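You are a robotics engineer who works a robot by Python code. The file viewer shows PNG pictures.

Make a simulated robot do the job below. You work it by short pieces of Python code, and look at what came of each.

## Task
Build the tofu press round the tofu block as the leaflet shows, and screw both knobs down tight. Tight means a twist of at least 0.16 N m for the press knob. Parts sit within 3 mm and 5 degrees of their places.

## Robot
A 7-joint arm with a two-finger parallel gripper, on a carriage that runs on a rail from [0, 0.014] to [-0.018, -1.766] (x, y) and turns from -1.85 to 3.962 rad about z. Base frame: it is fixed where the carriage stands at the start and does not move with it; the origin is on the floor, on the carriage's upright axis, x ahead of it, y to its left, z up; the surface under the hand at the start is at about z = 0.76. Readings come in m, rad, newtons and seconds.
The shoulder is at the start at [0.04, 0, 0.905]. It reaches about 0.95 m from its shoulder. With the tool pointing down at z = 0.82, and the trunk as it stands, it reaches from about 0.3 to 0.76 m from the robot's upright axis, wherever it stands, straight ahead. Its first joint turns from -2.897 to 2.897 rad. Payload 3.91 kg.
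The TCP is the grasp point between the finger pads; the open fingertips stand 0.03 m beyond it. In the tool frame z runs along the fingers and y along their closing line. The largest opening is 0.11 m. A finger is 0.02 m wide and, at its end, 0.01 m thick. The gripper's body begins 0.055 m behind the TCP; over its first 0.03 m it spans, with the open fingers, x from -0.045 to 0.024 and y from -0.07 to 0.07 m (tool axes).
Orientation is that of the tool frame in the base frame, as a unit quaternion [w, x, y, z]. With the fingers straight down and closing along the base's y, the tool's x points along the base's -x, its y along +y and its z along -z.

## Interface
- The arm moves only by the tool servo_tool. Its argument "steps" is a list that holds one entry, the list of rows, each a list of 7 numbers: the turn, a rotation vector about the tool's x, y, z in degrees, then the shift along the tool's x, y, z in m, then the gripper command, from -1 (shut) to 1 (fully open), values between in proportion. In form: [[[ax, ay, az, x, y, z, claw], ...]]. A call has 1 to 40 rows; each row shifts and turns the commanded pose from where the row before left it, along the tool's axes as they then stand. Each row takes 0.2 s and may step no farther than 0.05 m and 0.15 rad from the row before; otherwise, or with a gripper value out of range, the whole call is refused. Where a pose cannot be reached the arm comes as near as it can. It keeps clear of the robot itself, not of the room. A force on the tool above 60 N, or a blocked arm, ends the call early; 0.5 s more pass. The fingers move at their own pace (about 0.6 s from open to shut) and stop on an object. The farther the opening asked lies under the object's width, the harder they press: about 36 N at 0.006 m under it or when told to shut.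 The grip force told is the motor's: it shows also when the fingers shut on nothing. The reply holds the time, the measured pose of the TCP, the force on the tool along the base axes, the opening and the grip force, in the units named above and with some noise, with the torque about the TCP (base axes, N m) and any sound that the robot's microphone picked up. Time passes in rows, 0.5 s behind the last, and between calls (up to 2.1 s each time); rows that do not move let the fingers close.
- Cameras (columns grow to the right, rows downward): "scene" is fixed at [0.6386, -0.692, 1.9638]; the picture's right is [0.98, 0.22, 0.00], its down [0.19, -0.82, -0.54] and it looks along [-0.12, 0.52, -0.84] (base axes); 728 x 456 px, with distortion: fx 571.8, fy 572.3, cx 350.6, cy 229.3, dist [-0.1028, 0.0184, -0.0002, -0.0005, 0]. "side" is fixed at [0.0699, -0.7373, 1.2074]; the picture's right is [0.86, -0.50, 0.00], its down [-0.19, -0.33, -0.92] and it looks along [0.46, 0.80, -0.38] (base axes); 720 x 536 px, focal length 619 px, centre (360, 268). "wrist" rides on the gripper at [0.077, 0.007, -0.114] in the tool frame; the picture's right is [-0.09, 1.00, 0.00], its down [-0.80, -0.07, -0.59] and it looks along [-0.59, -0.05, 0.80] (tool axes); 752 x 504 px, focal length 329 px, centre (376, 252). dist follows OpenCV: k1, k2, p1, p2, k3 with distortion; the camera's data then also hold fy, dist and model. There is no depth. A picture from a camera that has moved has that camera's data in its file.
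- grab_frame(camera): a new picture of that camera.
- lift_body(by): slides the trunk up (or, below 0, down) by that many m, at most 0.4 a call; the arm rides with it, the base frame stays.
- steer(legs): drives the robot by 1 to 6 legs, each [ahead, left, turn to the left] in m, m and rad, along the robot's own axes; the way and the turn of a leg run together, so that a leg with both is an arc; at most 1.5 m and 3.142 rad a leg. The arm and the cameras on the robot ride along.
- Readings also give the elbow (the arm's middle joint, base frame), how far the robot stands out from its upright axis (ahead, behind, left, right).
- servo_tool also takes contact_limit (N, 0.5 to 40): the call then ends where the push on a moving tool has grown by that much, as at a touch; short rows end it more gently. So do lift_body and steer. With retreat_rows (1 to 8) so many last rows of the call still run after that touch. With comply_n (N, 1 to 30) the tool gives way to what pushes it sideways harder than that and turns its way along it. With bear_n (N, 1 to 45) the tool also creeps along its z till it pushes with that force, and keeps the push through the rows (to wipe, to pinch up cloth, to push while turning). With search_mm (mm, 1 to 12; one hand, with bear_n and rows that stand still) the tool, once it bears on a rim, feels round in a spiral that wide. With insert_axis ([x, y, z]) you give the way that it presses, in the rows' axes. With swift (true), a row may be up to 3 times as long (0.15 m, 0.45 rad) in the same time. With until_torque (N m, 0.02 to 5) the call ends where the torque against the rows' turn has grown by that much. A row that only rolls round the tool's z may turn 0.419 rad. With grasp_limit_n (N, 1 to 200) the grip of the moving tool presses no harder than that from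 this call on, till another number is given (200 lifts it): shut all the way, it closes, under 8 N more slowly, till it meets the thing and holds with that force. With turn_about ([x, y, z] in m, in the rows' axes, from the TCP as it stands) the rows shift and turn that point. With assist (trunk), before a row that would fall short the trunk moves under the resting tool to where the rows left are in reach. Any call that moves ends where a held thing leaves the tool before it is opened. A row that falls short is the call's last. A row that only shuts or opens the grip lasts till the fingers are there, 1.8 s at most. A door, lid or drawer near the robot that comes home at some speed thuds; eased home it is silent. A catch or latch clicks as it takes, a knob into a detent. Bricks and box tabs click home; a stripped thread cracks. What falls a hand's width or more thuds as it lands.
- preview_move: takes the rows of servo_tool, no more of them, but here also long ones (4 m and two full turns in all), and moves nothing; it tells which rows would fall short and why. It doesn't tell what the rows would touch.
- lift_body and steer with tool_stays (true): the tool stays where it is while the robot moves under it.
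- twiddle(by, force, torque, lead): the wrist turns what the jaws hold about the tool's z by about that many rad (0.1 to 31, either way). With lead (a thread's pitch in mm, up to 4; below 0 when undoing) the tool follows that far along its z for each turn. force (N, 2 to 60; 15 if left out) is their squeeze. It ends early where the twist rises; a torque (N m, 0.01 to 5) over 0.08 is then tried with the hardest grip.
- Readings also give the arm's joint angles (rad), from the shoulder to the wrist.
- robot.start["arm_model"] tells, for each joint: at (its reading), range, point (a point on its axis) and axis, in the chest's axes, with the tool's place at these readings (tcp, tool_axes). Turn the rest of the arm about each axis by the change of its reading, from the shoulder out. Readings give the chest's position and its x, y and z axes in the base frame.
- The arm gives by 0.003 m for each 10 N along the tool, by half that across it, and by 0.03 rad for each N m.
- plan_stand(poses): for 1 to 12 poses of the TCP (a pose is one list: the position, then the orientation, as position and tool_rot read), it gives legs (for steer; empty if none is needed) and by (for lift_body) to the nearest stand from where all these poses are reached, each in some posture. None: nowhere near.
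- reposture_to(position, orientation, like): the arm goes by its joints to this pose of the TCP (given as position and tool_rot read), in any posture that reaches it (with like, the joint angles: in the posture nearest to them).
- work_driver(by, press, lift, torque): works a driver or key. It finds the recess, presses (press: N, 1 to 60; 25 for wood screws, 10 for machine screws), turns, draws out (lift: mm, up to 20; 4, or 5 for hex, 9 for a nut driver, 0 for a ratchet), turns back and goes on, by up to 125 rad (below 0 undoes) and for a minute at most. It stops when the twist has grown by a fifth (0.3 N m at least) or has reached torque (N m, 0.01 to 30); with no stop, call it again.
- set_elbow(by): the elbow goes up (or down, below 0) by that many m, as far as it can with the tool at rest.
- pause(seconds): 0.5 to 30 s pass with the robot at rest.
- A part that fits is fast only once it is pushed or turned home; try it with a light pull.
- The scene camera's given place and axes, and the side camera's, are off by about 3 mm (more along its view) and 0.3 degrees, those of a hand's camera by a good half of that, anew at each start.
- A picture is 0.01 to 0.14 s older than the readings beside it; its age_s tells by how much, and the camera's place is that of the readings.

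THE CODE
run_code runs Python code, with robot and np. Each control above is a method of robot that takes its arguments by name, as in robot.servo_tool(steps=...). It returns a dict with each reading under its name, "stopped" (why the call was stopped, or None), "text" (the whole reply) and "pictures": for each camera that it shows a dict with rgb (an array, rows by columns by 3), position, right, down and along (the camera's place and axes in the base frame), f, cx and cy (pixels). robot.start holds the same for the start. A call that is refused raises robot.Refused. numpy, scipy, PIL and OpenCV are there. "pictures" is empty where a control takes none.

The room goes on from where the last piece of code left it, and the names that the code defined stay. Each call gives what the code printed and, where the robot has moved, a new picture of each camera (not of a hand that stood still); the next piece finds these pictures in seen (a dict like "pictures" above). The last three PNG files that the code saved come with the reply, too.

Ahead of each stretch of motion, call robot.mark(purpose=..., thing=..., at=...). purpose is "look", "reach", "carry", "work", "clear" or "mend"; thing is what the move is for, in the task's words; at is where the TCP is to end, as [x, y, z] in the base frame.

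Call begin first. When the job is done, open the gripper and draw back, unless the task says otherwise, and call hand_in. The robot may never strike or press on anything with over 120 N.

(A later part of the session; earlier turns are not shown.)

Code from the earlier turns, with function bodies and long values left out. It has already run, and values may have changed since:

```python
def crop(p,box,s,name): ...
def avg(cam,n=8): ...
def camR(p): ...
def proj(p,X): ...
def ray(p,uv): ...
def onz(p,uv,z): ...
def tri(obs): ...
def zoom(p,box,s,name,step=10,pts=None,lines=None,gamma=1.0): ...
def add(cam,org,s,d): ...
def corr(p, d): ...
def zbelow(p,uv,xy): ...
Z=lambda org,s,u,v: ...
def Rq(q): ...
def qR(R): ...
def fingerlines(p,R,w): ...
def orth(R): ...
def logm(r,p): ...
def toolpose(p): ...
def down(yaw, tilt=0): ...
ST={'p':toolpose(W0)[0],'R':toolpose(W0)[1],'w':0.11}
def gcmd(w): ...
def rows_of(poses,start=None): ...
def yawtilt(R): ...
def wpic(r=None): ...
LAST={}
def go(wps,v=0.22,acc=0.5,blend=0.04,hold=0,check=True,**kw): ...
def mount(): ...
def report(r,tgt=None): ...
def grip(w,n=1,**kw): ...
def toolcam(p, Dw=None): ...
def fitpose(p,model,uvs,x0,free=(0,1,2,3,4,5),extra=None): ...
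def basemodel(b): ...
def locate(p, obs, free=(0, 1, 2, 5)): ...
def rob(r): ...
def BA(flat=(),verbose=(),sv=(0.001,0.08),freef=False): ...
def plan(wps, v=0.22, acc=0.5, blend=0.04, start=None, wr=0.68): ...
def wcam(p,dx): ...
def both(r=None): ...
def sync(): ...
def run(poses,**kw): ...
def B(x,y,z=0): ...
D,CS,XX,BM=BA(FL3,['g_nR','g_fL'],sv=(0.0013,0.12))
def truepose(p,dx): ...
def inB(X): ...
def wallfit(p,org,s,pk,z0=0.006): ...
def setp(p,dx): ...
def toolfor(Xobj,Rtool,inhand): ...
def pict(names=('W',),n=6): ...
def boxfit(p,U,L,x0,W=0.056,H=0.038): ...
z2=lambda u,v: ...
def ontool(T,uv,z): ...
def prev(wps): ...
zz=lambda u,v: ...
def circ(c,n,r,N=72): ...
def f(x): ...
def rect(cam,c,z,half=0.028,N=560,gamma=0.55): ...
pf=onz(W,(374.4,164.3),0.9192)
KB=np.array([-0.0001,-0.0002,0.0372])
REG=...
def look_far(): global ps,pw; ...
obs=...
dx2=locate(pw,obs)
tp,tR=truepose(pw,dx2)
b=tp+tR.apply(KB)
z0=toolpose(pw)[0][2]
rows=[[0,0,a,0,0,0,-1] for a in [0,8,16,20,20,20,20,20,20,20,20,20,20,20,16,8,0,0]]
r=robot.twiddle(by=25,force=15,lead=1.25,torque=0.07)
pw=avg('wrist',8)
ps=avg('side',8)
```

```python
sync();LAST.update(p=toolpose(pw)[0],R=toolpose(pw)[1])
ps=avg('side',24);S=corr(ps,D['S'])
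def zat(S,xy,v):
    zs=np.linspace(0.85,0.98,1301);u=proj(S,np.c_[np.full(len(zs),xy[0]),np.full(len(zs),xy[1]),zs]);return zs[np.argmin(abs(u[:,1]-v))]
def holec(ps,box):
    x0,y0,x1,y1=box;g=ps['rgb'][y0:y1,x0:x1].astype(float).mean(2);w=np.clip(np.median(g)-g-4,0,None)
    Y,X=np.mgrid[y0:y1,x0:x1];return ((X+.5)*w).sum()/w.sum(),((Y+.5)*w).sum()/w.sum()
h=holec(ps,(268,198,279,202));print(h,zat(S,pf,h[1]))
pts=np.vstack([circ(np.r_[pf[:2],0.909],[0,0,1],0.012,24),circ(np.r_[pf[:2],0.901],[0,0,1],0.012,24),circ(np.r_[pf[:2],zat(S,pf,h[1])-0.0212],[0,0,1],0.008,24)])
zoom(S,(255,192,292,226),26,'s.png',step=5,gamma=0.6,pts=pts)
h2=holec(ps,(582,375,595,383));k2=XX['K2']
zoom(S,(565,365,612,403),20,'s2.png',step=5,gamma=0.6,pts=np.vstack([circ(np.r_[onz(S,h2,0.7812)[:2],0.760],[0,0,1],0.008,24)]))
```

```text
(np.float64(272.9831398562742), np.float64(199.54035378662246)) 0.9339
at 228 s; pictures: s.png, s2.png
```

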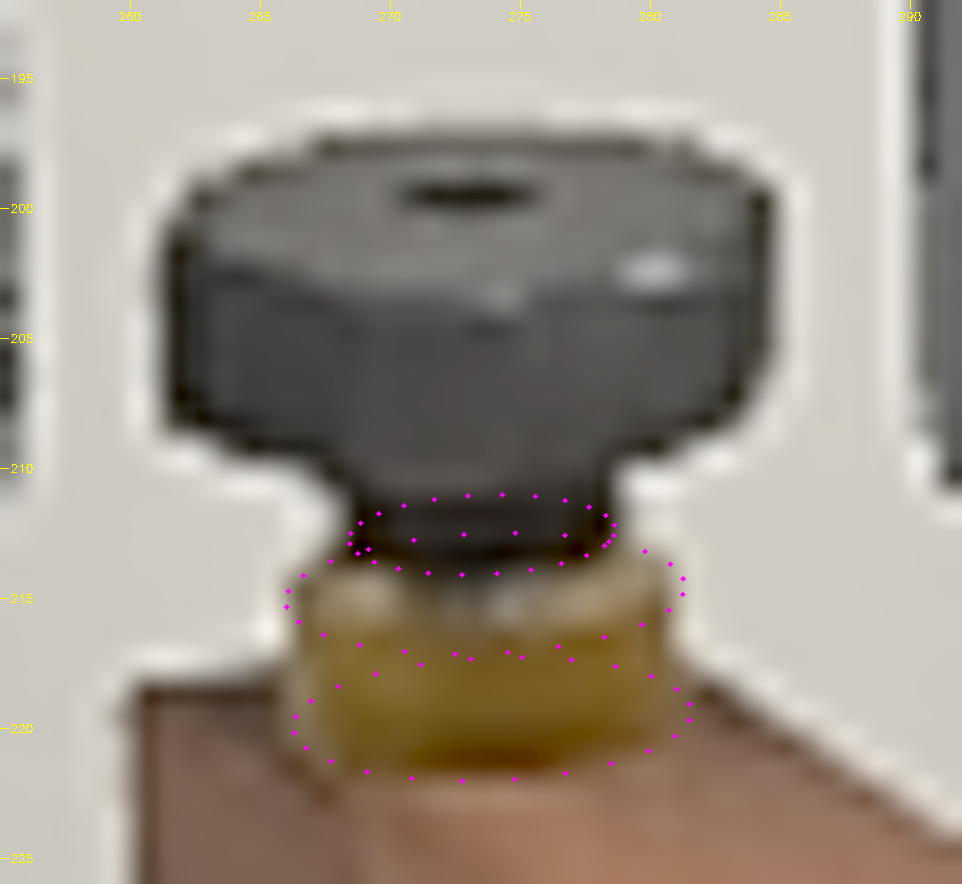

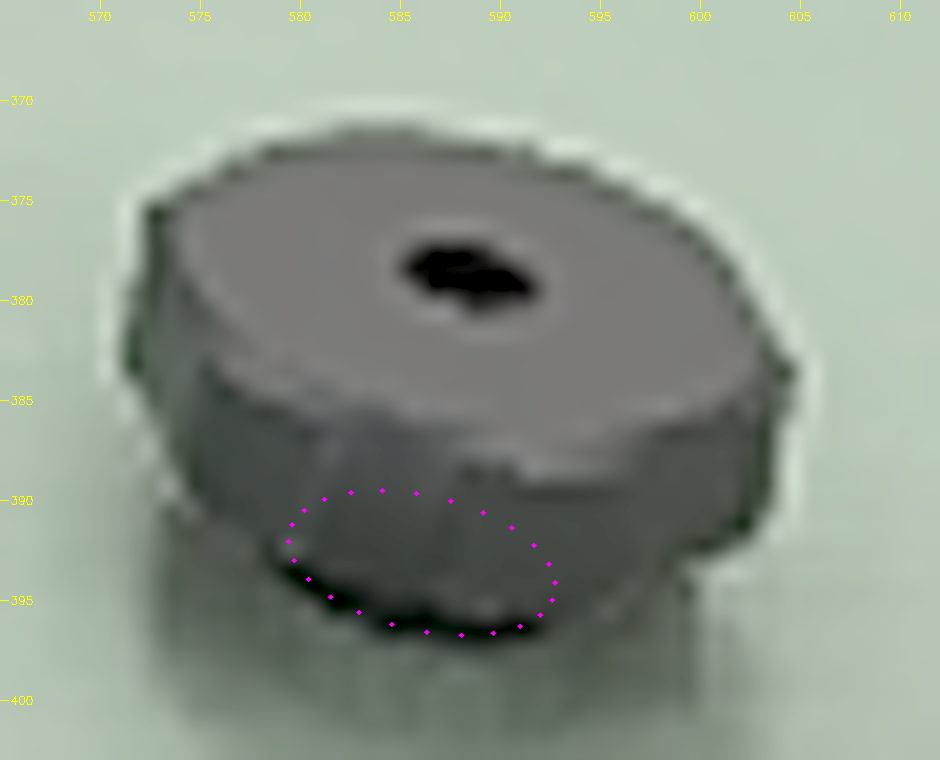

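```python
def claw(w): return w/0.055-1
OPEN=claw(0.050)
def back(deg=300,dx=0,dy=0,dz=0,close=True,opened=False):
    n=int(np.ceil((deg-16)/23.5));a=(deg-16)/n
    rows=([] if opened else [[0,0,0,0,0,0,OPEN]])+[[0,0,-8,dx,dy,dz,OPEN]]+[[0,0,-a,0,0,0,OPEN]]*n+[[0,0,-8,0,0,0,OPEN],[0,0,0,0,0,0,OPEN]]
    if close: rows+=[[0,0,0,0,0,0,-1]]
    r=robot.servo_tool(steps=[rows]);report(r);return r
def turn(deg=300,tq=0.09,step=22):
    n=int(np.ceil((deg-16)/step));a=(deg-16)/n;dz=0.00125*deg/360/2
    rows=[[0,0,8,0,0,dz,-1]]+[[0,0,a,0,0,0,-1]]*n+[[0,0,8,0,0,dz,-1],[0,0,0,0,0,0,-1],[0,0,0,0,0,0,-1]]
    r=robot.servo_tool(steps=[rows],until_torque=tq);report(r);sync();return r
print(rows_of([(ST['p'],ST['R'],0.050)]),OPEN)
print(robot.preview_move(steps=[[[0,0,-20,0,0,0,OPEN]]*15])['text'])
r=back(300,dx=-0.0008,opened=True)
r=turn(300)
pw=avg('wrist',8);ps=avg('side',12)
zoom(pw,(290,130,460,280),6,'w2.png',step=10,gamma=0.6);zoom(ps,(250,185,365,290),8,'s.png',step=5,gamma=0.6)
```

```text
[[0.0, 0.0, 0.0, 0.0, 0.0, 0.0, -0.09090909090909083]] -0.09090909090909083
every row is in reach
t=231.6 stop=None p=[0.423  0.1402 0.9498] rd=[ 0.1 -0.4 -1.1] ypr=[-173.25    0.49    0.21] F=[0.7, 0.0, -0.6] T=[-0.04, -0.01, 0.02] w=0.0364 g=27.7
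    mean force: [0.01, 0.19, 0.06] | joint angles: [-0.367, 0.651, 0.798, 1.3, -0.447, 1.372, -2.114] | joints allow a turn about the tool's z of: [5.585, -1.222]
t=234.7 stop=stopped in row 14: the torque grew by the amount asked; the commanded pose is now the measured one p=[0.4212 0.1397 0.9492] rd=[-0.3 -0.5 -1.4] ypr=[-5.621e+01  2.000e-02  6.200e-01] F=[0.8, -0.3, 0.4] T=[-0.02, -0.01, -0.14] w=0.0347 g=20.0
    joint angles: [-0.892, 0.532, -0.07, 1.314, 0.045, 1.292, 1.801] | joints allow a turn about the tool's z of: [1.396, -5.411] | stopped in row 14: the torque grew by the amount asked; the commanded pose is now the measured one
at 235 s; pictures: scene, wrist, side, w2.png, s.png
```

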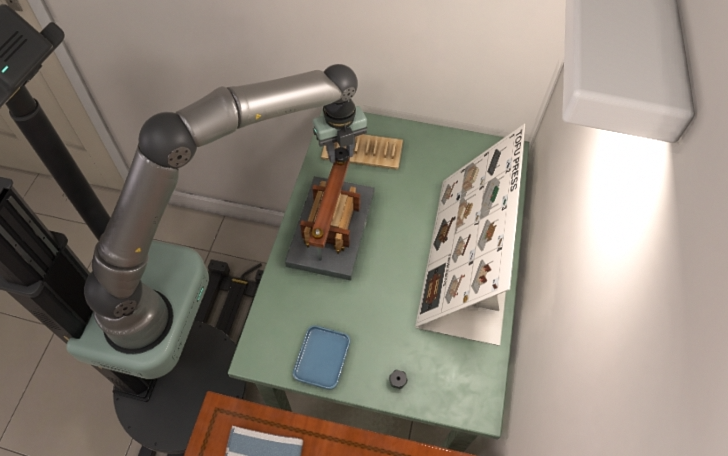

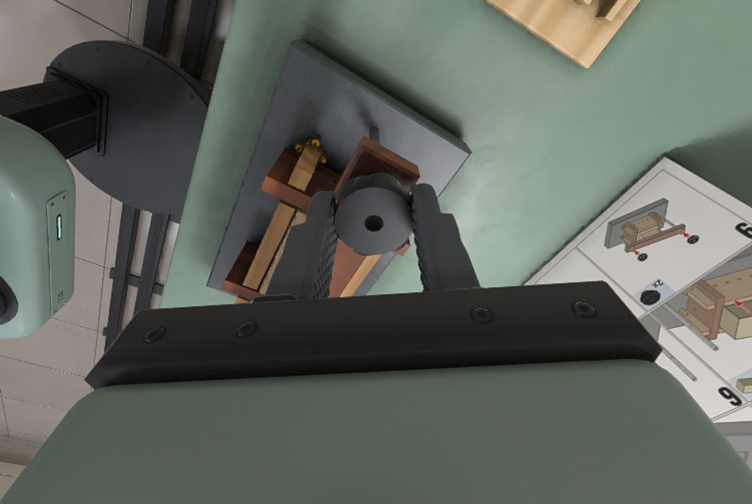

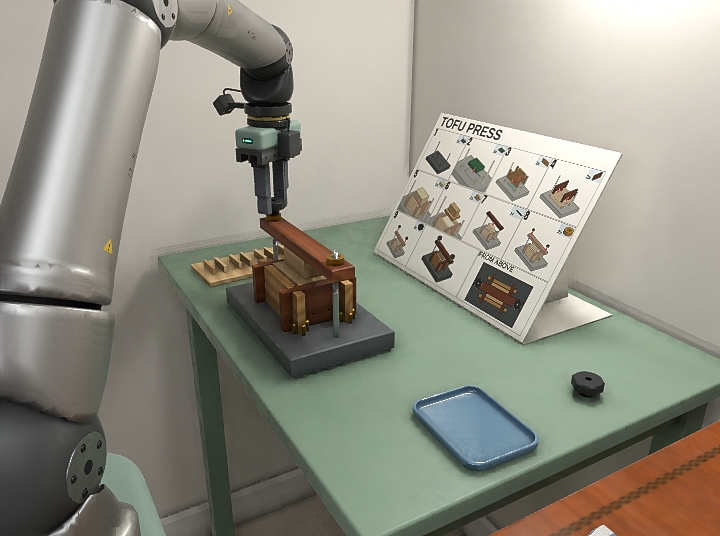

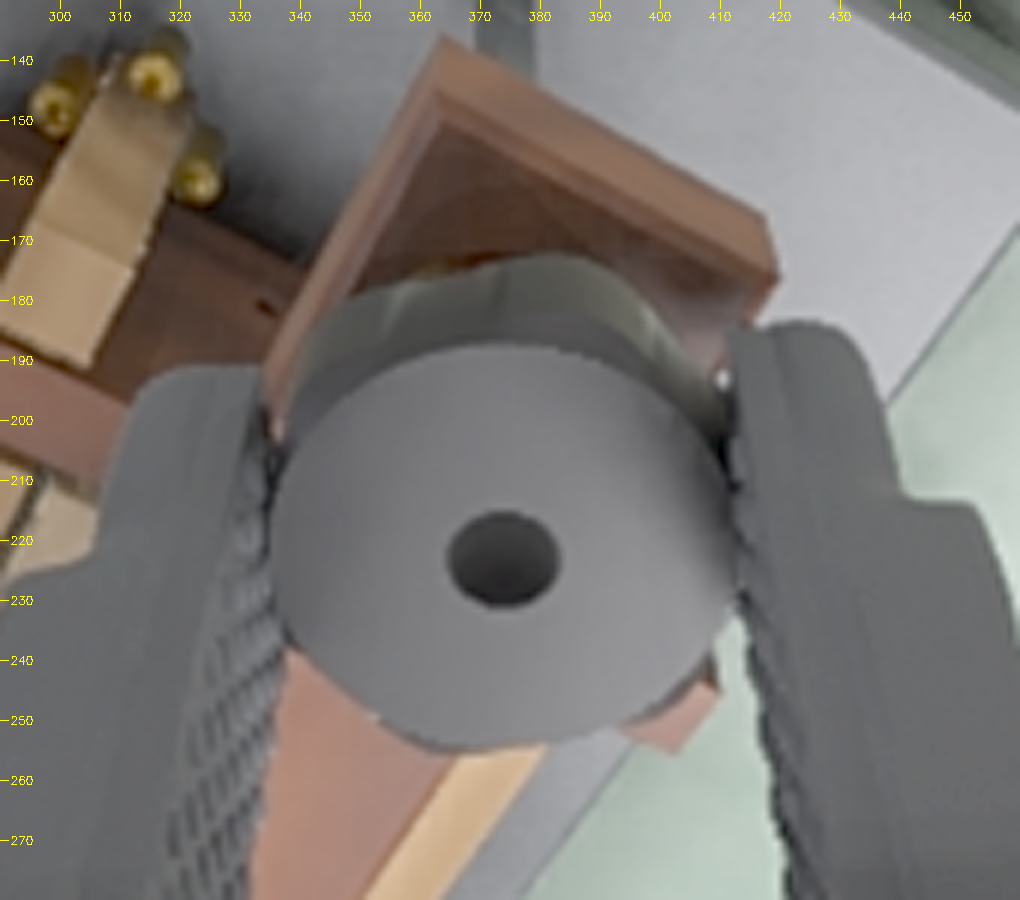

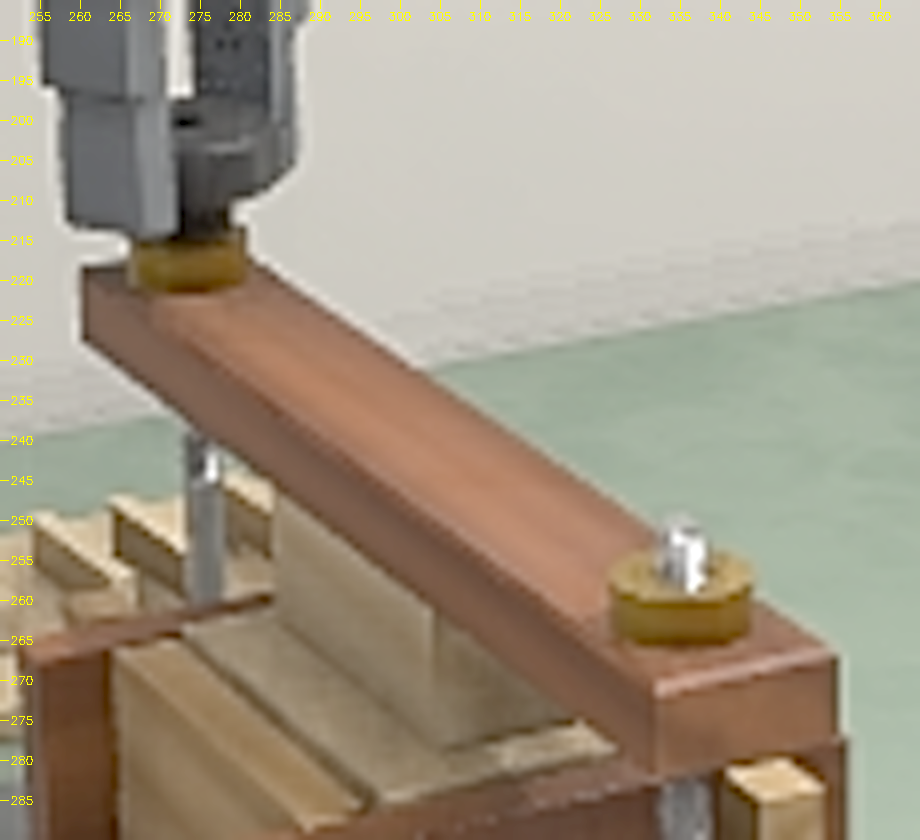

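```python
ps=avg('side',30);S=corr(ps,D['S'])
zoom(S,(255,192,292,226),26,'s.png',step=5,gamma=0.6)
pc=avg('scene',20);zoom(pc,(320,135,362,177),22,'c.png',step=5,gamma=0.6)
print(LAST['r']['text'])
```

```text
clock: 234.7
position: [0.4209, 0.1392, 0.9478]
tool_rot: [-0.003, 0.471, 0.882, 0.004]
contact_force: [0.8, -0.3, 0.4]
ft_torque: [-0.02, -0.01, -0.14]
gripper_width: 0.0347
grasp_force: 20.0
joint angles: [-0.892, 0.532, -0.07, 1.314, 0.045, 1.292, 1.801]
elbow: [0.1805, -0.1254, 1.2106]
joints allow a turn about the tool's z of: [1.396, -5.411]
trunk travel left (down, up): [-0.35, 0.24]
robot x, y, heading: [-0.0062, -0.2973, -0.006]
stands out: [0.485, 0.209, 0.531, 1.679]
chest position: [-0.0029, -0.2989, 0.905]
chest axes: [[1.0, 0.0014, 0.0], [-0.0014, 1.0, 0.0], [0.0, 0.0, 1.0]]
stopped in row 14: the torque grew by the amount asked; the commanded pose is now the measured one
at 235 s; pictures: s.png, c.png
```

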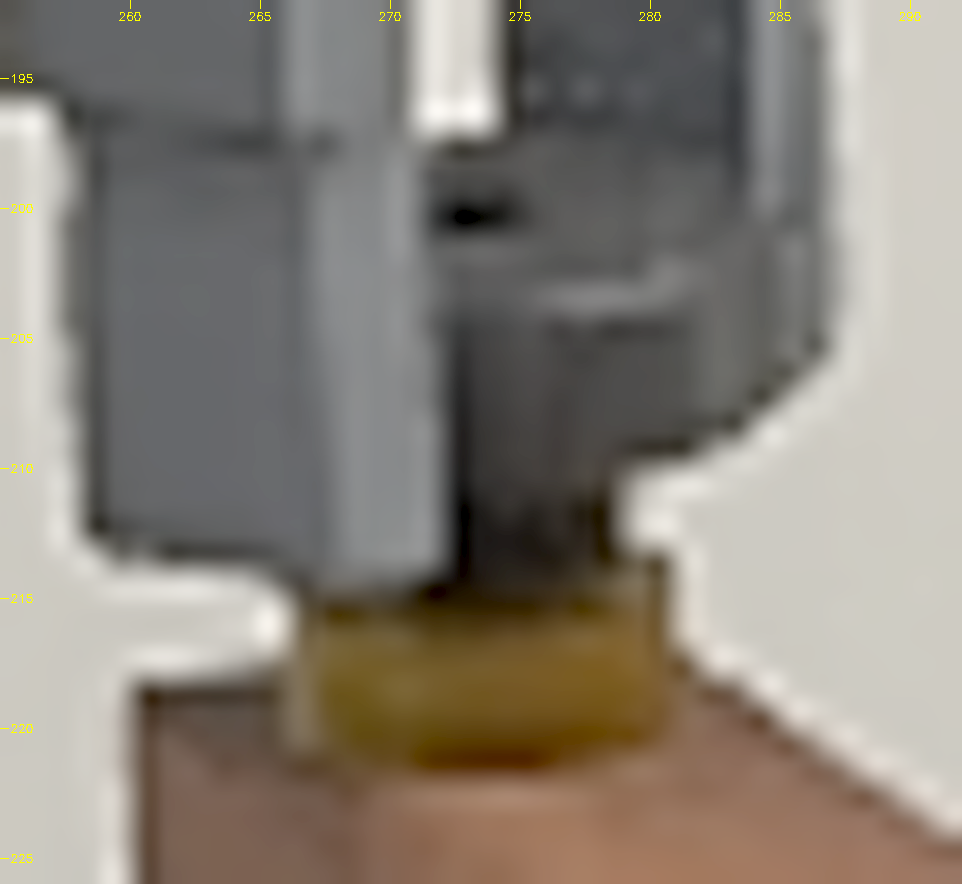

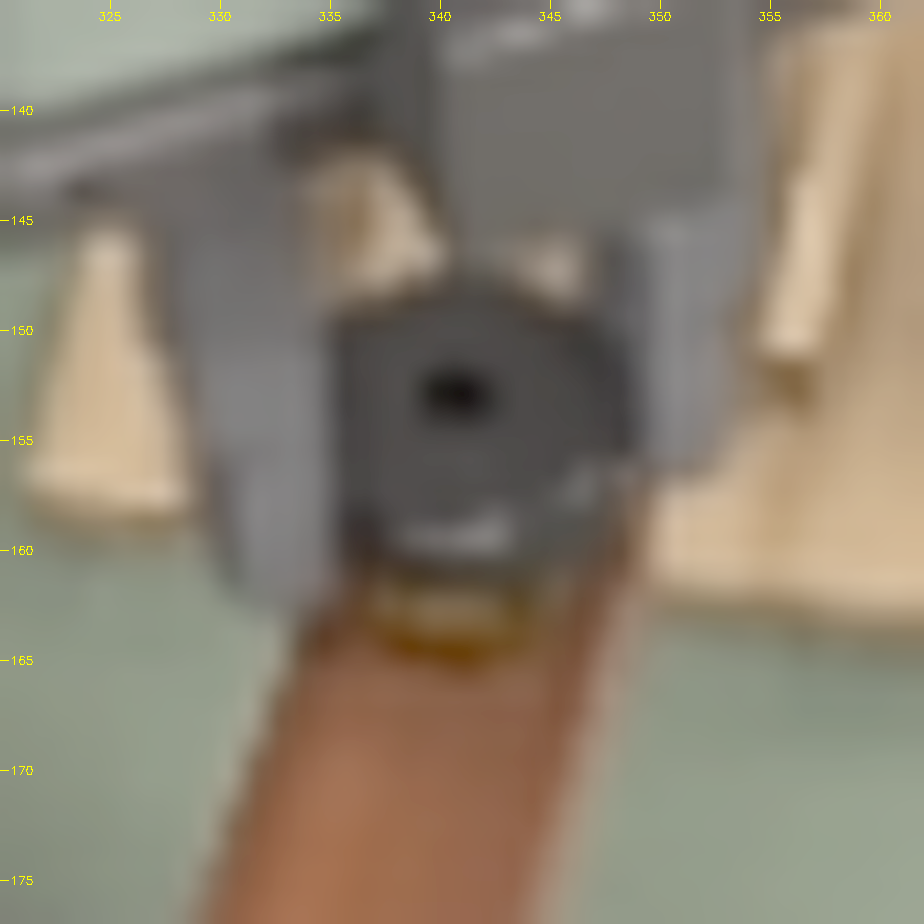

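```python
def slow(deg,step=2,tq=None,hold=2,**kw):
    n=int(round(deg/step))
    rows=[[0,0,step,0,0,0,-1]]*n+[[0,0,0,0,0,0,-1]]*hold
    if tq: kw['until_torque']=tq
    r=robot.servo_tool(steps=[rows],**kw);report(r);sync();return r
r=slow(10,2,tq=0.3,grasp_limit_n=200)
pw=avg('wrist',6);zoom(pw,(290,130,460,280),6,'w2.png',step=10,gamma=0.6)
```

```text
t=235.7 stop=stopped in row 3: the torque grew by the amount asked; the commanded pose is now the measured one p=[0.4211 0.1402 0.9484] rd=[-0.2 -1.  -0.6] ypr=[-58.48   0.08   0.62] F=[0.0, -0.1, -0.1] T=[-0.03, 0.04, 0.02] w=0.0341 g=35.1
    joint angles: [-0.897, 0.532, -0.079, 1.314, 0.049, 1.292, 1.84] | joints allow a turn about the tool's z of: [1.396, -5.411] | stopped in row 3: the torque grew by the amount asked; the commanded pose is now the measured one
at 236 s; pictures: scene, wrist, side, w2.png
```

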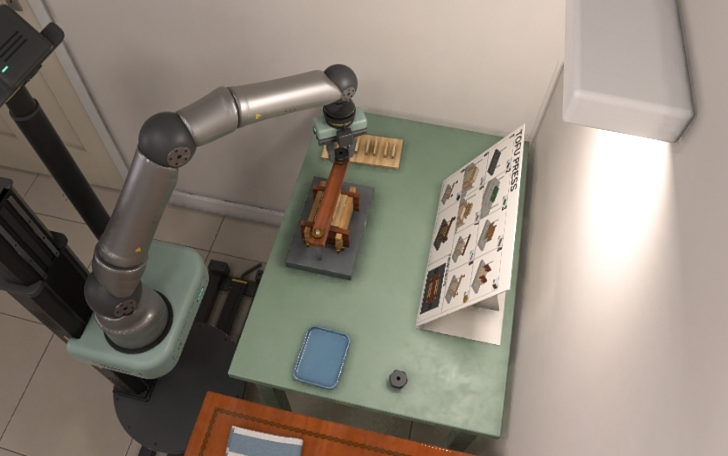

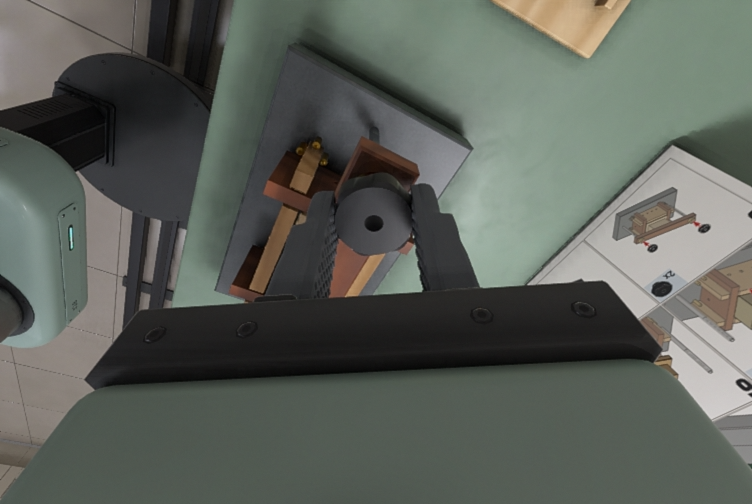

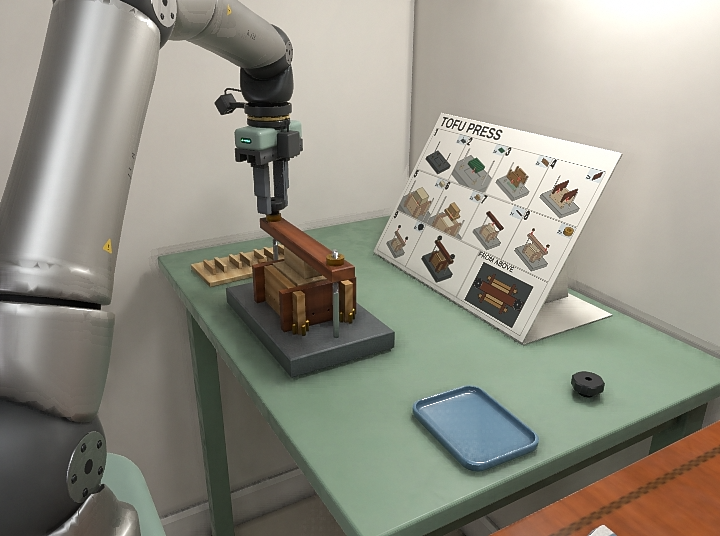

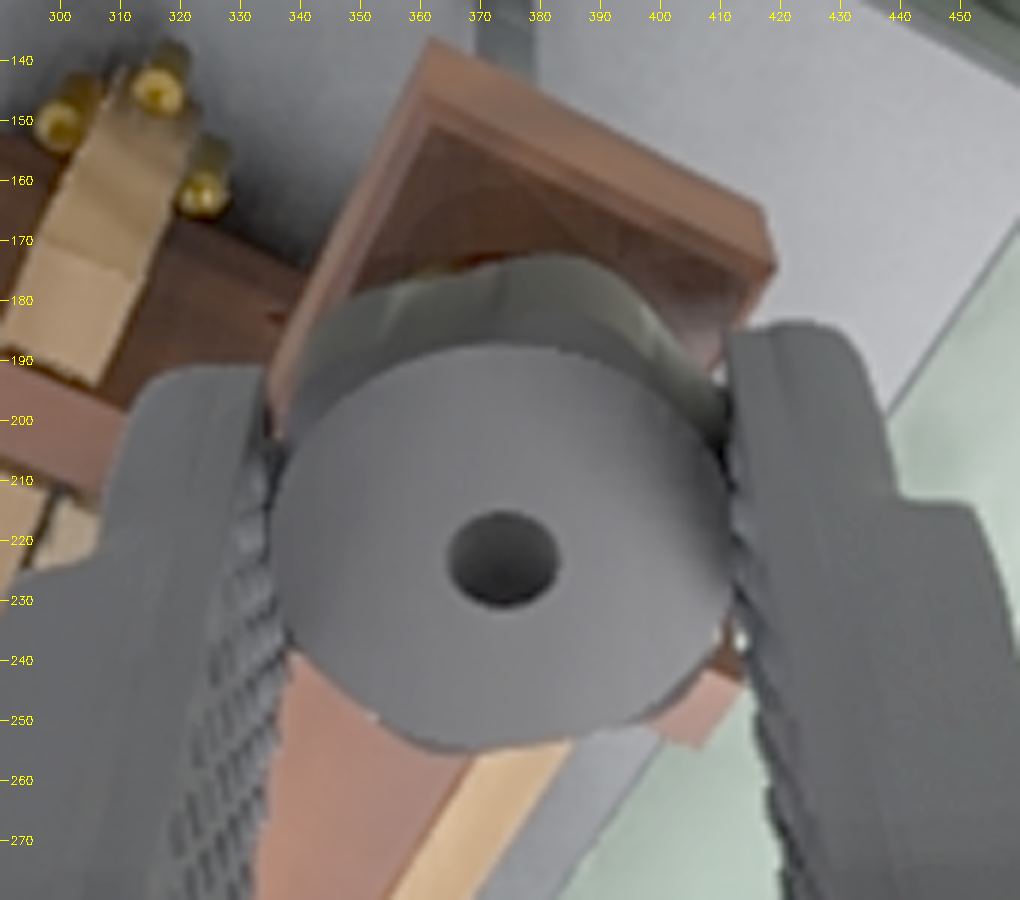

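```python
y0=yawtilt(LAST['R'])[0]
r=slow(18,0.5,tq=0.18)
print('turned',y0-yawtilt(LAST['R'])[0])
pw=avg('wrist',6);zoom(pw,(290,130,460,280),6,'w2.png',step=10,gamma=0.6)
```

```text
t=236.5 stop=stopped in row 3: the torque grew by the amount asked; the commanded pose is now the measured one p=[0.4211 0.1401 0.9485] rd=[-0.2 -0.8 -0.7] ypr=[-58.47   0.08   0.59] F=[0.7, -0.3, -0.7] T=[-0.02, 0.02, 0.06] w=0.0341 g=35.3
    joint angles: [-0.897, 0.532, -0.079, 1.312, 0.047, 1.293, 1.84] | joints allow a turn about the tool's z of: [1.745, -5.411] | stopped in row 3: the torque grew by the amount asked; the commanded pose is now the measured one
turned -0.00999999999999801
at 237 s; pictures: scene, wrist, side, w2.png
```

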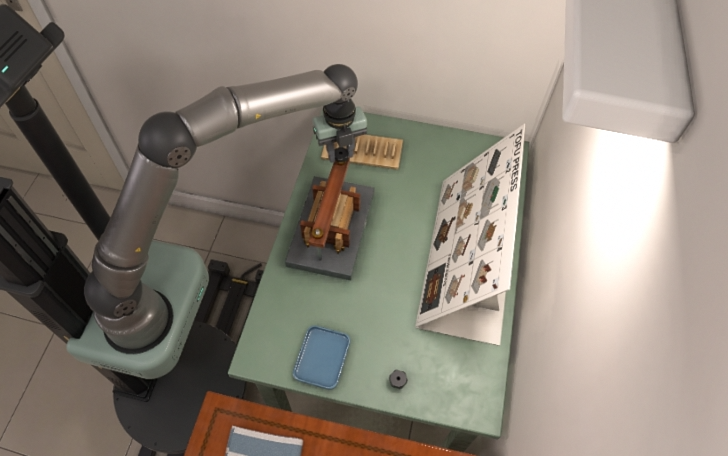

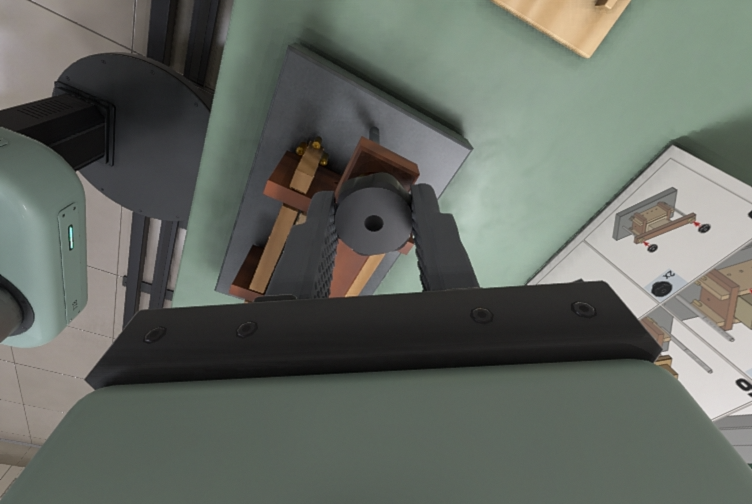

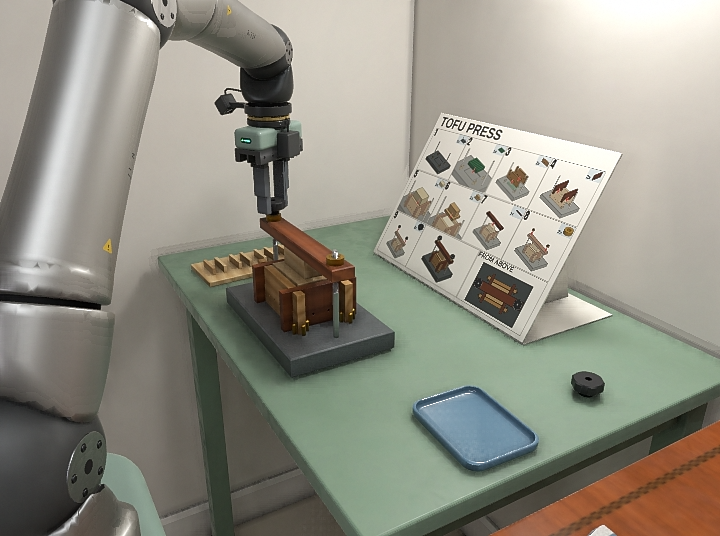

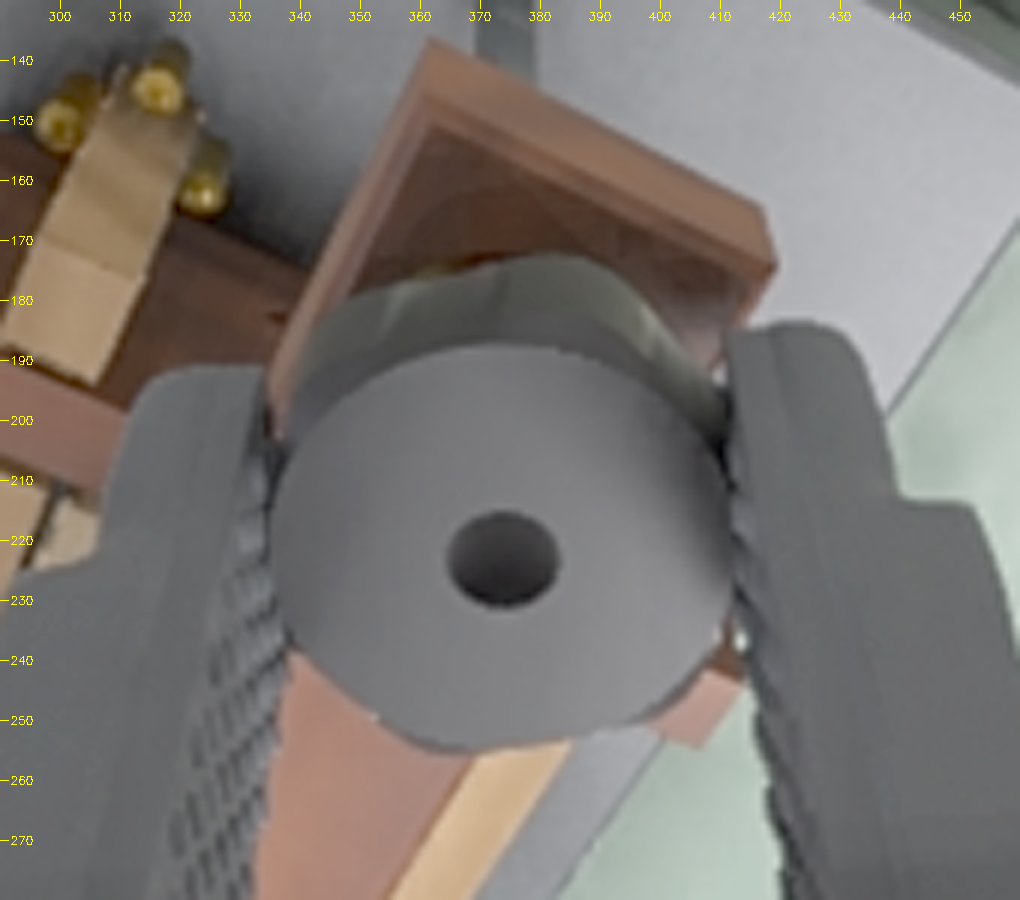

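```python
sync();p0=ST['p'].copy();R0=ST['R'];ST['w']=0.0
robot.mark(purpose='clear',thing='first knob',at=[0.422,0.138,0.985])
r=run([(p0,R0,0.054)])
K2=np.array([0.6512,-0.3085,0.7812]);Rk=down(58,0)
robot.mark(purpose='reach',thing='second knob',at=[0.651,-0.3085,0.797])
r=go([(p0+[0.002,-0.002,0.05],down(-52,0),None),((0.53,-0.06,1.0),down(0,0),None),(np.r_[K2[:2]+[-0.003,0.006],0.92],down(50,0),None),(np.r_[K2[:2]+[0,0.0005],0.83],Rk,None)],v=0.24,acc=0.45,blend=0.045,hold=2)
pw=avg('wrist',6);ps=avg('side',30)
zoom(pw,(290,110,460,260),6,'w2.png',step=10,gamma=0.6)
S=corr(ps,D['S']);zoom(S,(255,192,292,226),26,'s.png',step=5,gamma=0.6)
```

```text
t=237.1 stop=None p=[0.4211 0.1402 0.9484] rd=[-0.3 -0.9 -0.6] ypr=[-58.46   0.08   0.59] F=[0.0, -0.3, -0.9] T=[0.01, 0.04, 0.01] w=0.0542 g=0.1 err=[0.  0.5 0.3] rerr=[0.   0.   0.01]
    mean force: [0.39, -0.23, 0.09] | joint angles: [-0.897, 0.532, -0.079, 1.312, 0.049, 1.293, 1.84] | joints allow a turn about the tool's z of: [1.745, -5.411]
t=241.4 stop=None p=[ 0.6507 -0.3057  0.8312] rd=[ 1.2  0.4 -0.4] ypr=[57.81  0.2  -0.18] F=[-0.1, -0.2, 0.0] T=[0.03, 0.0, -0.03] w=0.0542 g=0.1 err=[-0.5  2.3  1.2] rerr=[-0.18  0.2  -0.19]
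    mean force: [-0.21, -0.5, -0.55] | joint angles: [0.089, 0.721, 0.124, 1.328, -0.096, 1.1, -0.958] | joints allow a turn about the tool's z of: [4.538, -2.443]
at 241 s; pictures: scene, wrist, side, w2.png, s.png
```

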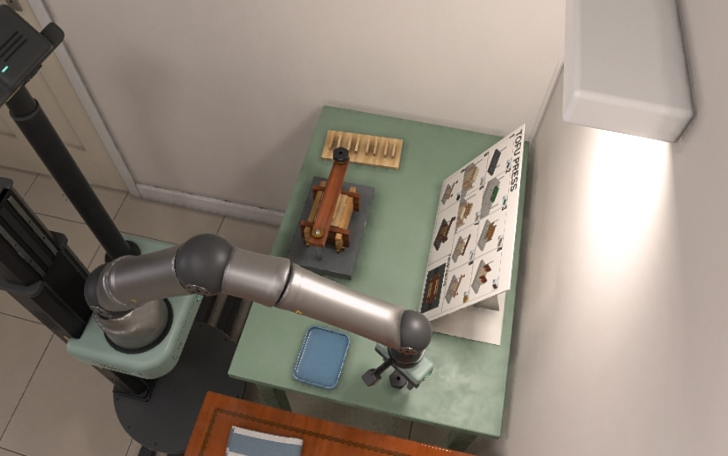

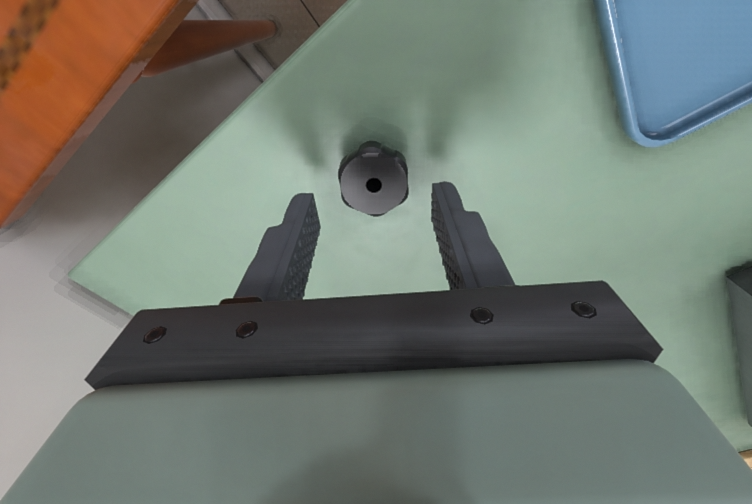

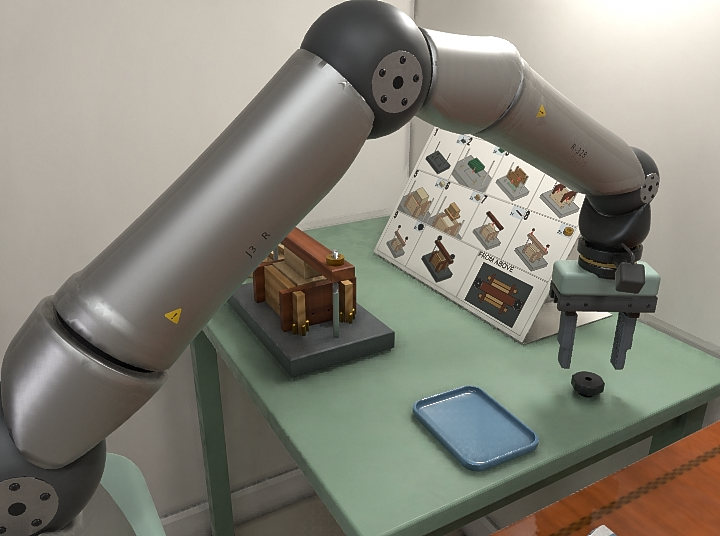

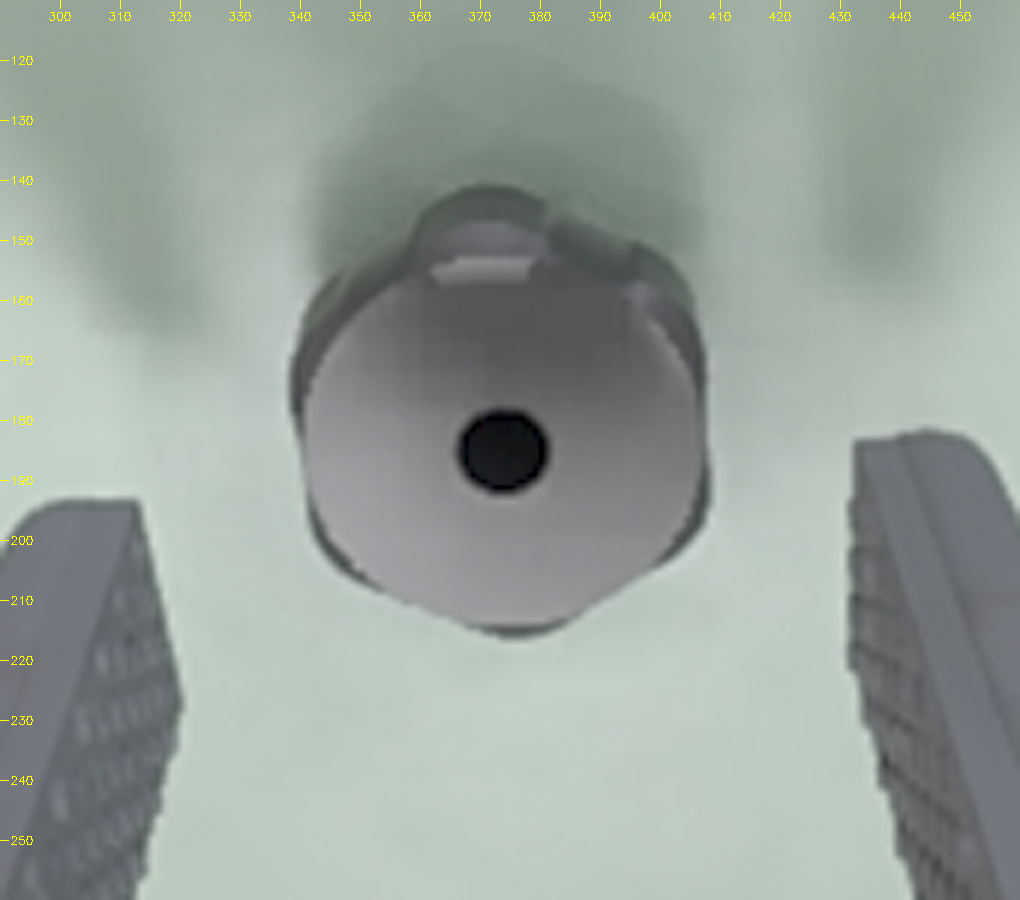

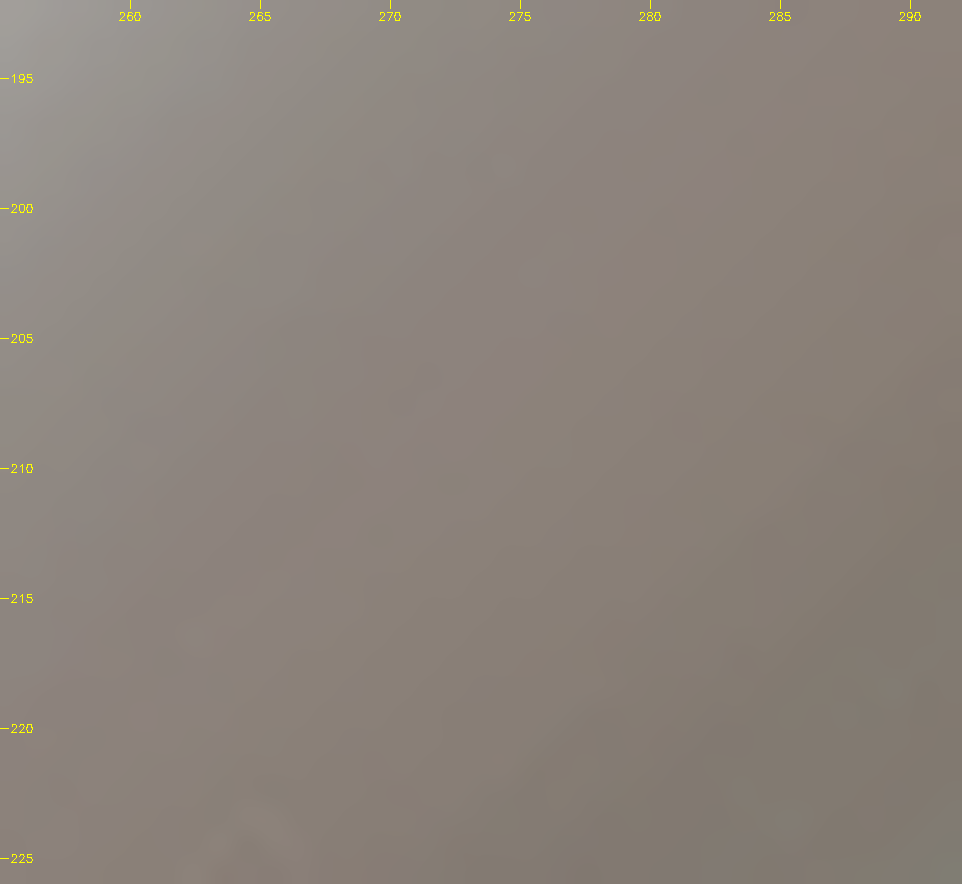

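```python
dx=np.r_[0,-0.0005,-0.0003,0,0,0];W=wcam(pw,dx);tp,tR=truepose(pw,dx)
k=onz(W,(373.8,185.1),0.7812);print(k.round(4),tR.inv().apply(k-tp).round(4), 'width',np.linalg.norm(onz(W,(340.3,187),0.7812)-onz(W,(407.2,183),0.7812)))
setp(pw,dx);Rk=down(60,0)
r=go([(np.r_[k[:2],0.815],Rk,None),(np.r_[k[:2],0.796],Rk,None)],v=0.08,acc=0.3,blend=0.01,hold=2)
pw=avg('wrist',6)
zoom(pw,(290,150,460,300),6,'w2.png',step=10,gamma=0.6)
```

```text
[ 0.6501 -0.3072  0.7812] [ 0.0009 -0.0001  0.0498] width 0.03528140422908694
t=242.7 stop=None p=[ 0.6503 -0.3098  0.7979] rd=[ 0.1 -0.6 -1.1] ypr=[60.03 -0.29 -0.23] F=[-0.6, -0.6, -0.4] T=[-0.01, -0.01, 0.02] w=0.0542 g=0.0 err=[ 0.3 -2.5  1.9] rerr=[-0.23 -0.29  0.03]
    mean force: [-0.39, 0.21, -0.02] | joint angles: [0.099, 0.752, 0.131, 1.375, -0.106, 1.016, -0.995] | joints allow a turn about the tool's z of: [4.538, -2.443]
at 243 s; pictures: scene, wrist, side, w2.png
```

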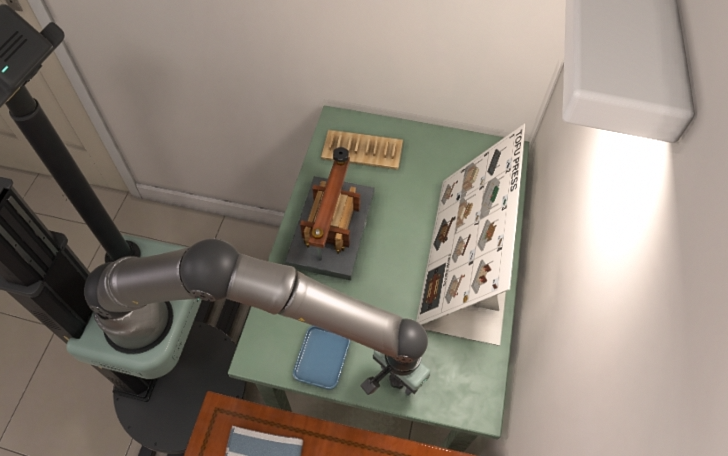

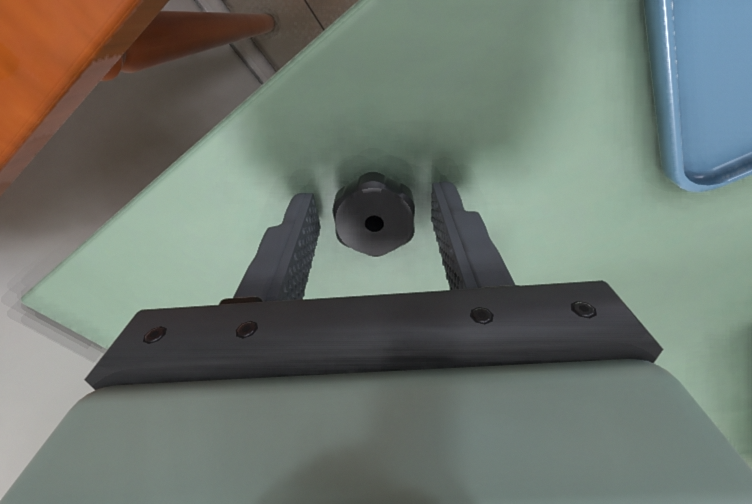

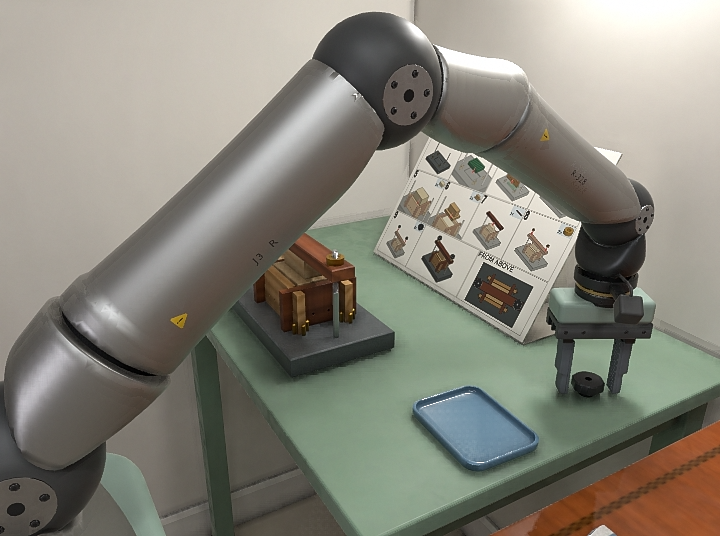

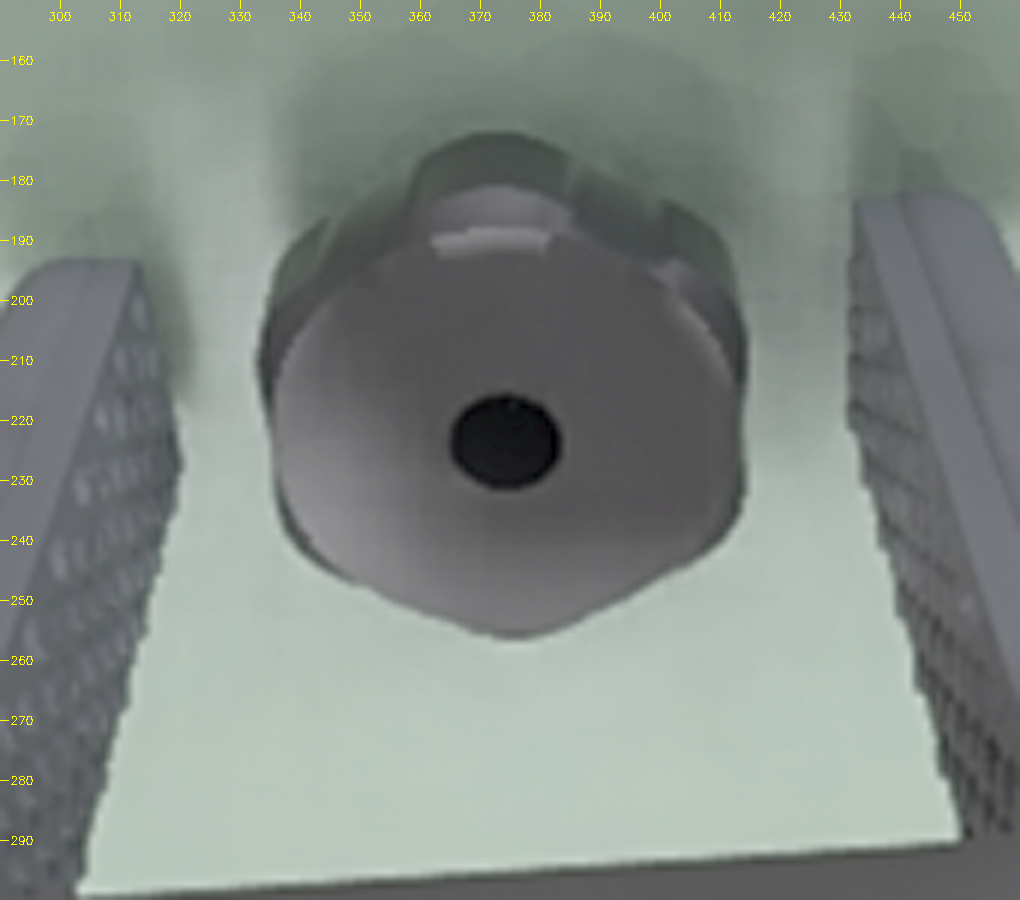

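```python
T=toolcam(pw);c=ontool(T,(374.3,223.6),0.0164);print((c*1000).round(2))
setp(pw,dx);p0=ST['p']+ST['R'].apply([c[0]+0.0002,c[1],0])
r=run([(p0,Rk,0.054),(p0,Rk,0.054),(p0,Rk,0.0)],grasp_limit_n=30)
robot.mark(purpose='carry',thing='second knob',at=[0.4208,-0.071,0.954])
r=go([(p0+[0,0,0.03],Rk,None)],v=0.1,acc=0.4,hold=0)
pw=avg('wrist',6);ps=avg('side',6)
zoom(pw,(290,150,460,300),6,'w2.png',step=10,gamma=0.6)
zoom(ps,(550,315,635,400),10,'s.png',step=5,gamma=0.6)
```

```text
[-2.24e+00 -1.00e-02  1.64e+01]
t=244.4 stop=None p=[ 0.651  -0.3069  0.7964] rd=[ 0.7 -0.2 -0.8] ypr=[60.08  0.32  0.21] F=[-0.5, -0.9, 0.1] T=[-0.01, -0.02, -0.02] w=0.0372 g=28.5 err=[-0.3  1.6 -1.2] rerr=[0.21 0.32 0.08]
    mean force: [0.0, -0.09, -0.26] | joint angles: [0.099, 0.761, 0.134, 1.361, -0.103, 1.03, -0.997] | joints allow a turn about the tool's z of: [4.538, -2.443]
t=245.5 stop=None p=[ 0.6507 -0.3065  0.8276] rd=[ 0.8 -0.  -1.3] ypr=[60.08  0.29  0.29] F=[-0.1, 0.5, 0.3] T=[-0.02, -0.01, -0.02] w=0.0372 g=29.0 err=[-0.6  2.   0. ] rerr=[0.29 0.29 0.08]
    joint angles: [0.101, 0.724, 0.138, 1.337, -0.098, 1.091, -0.998] | joints allow a turn about the tool's z of: [4.538, -2.443]
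at 245 s; pictures: scene, wrist, side, w2.png, s.png
```

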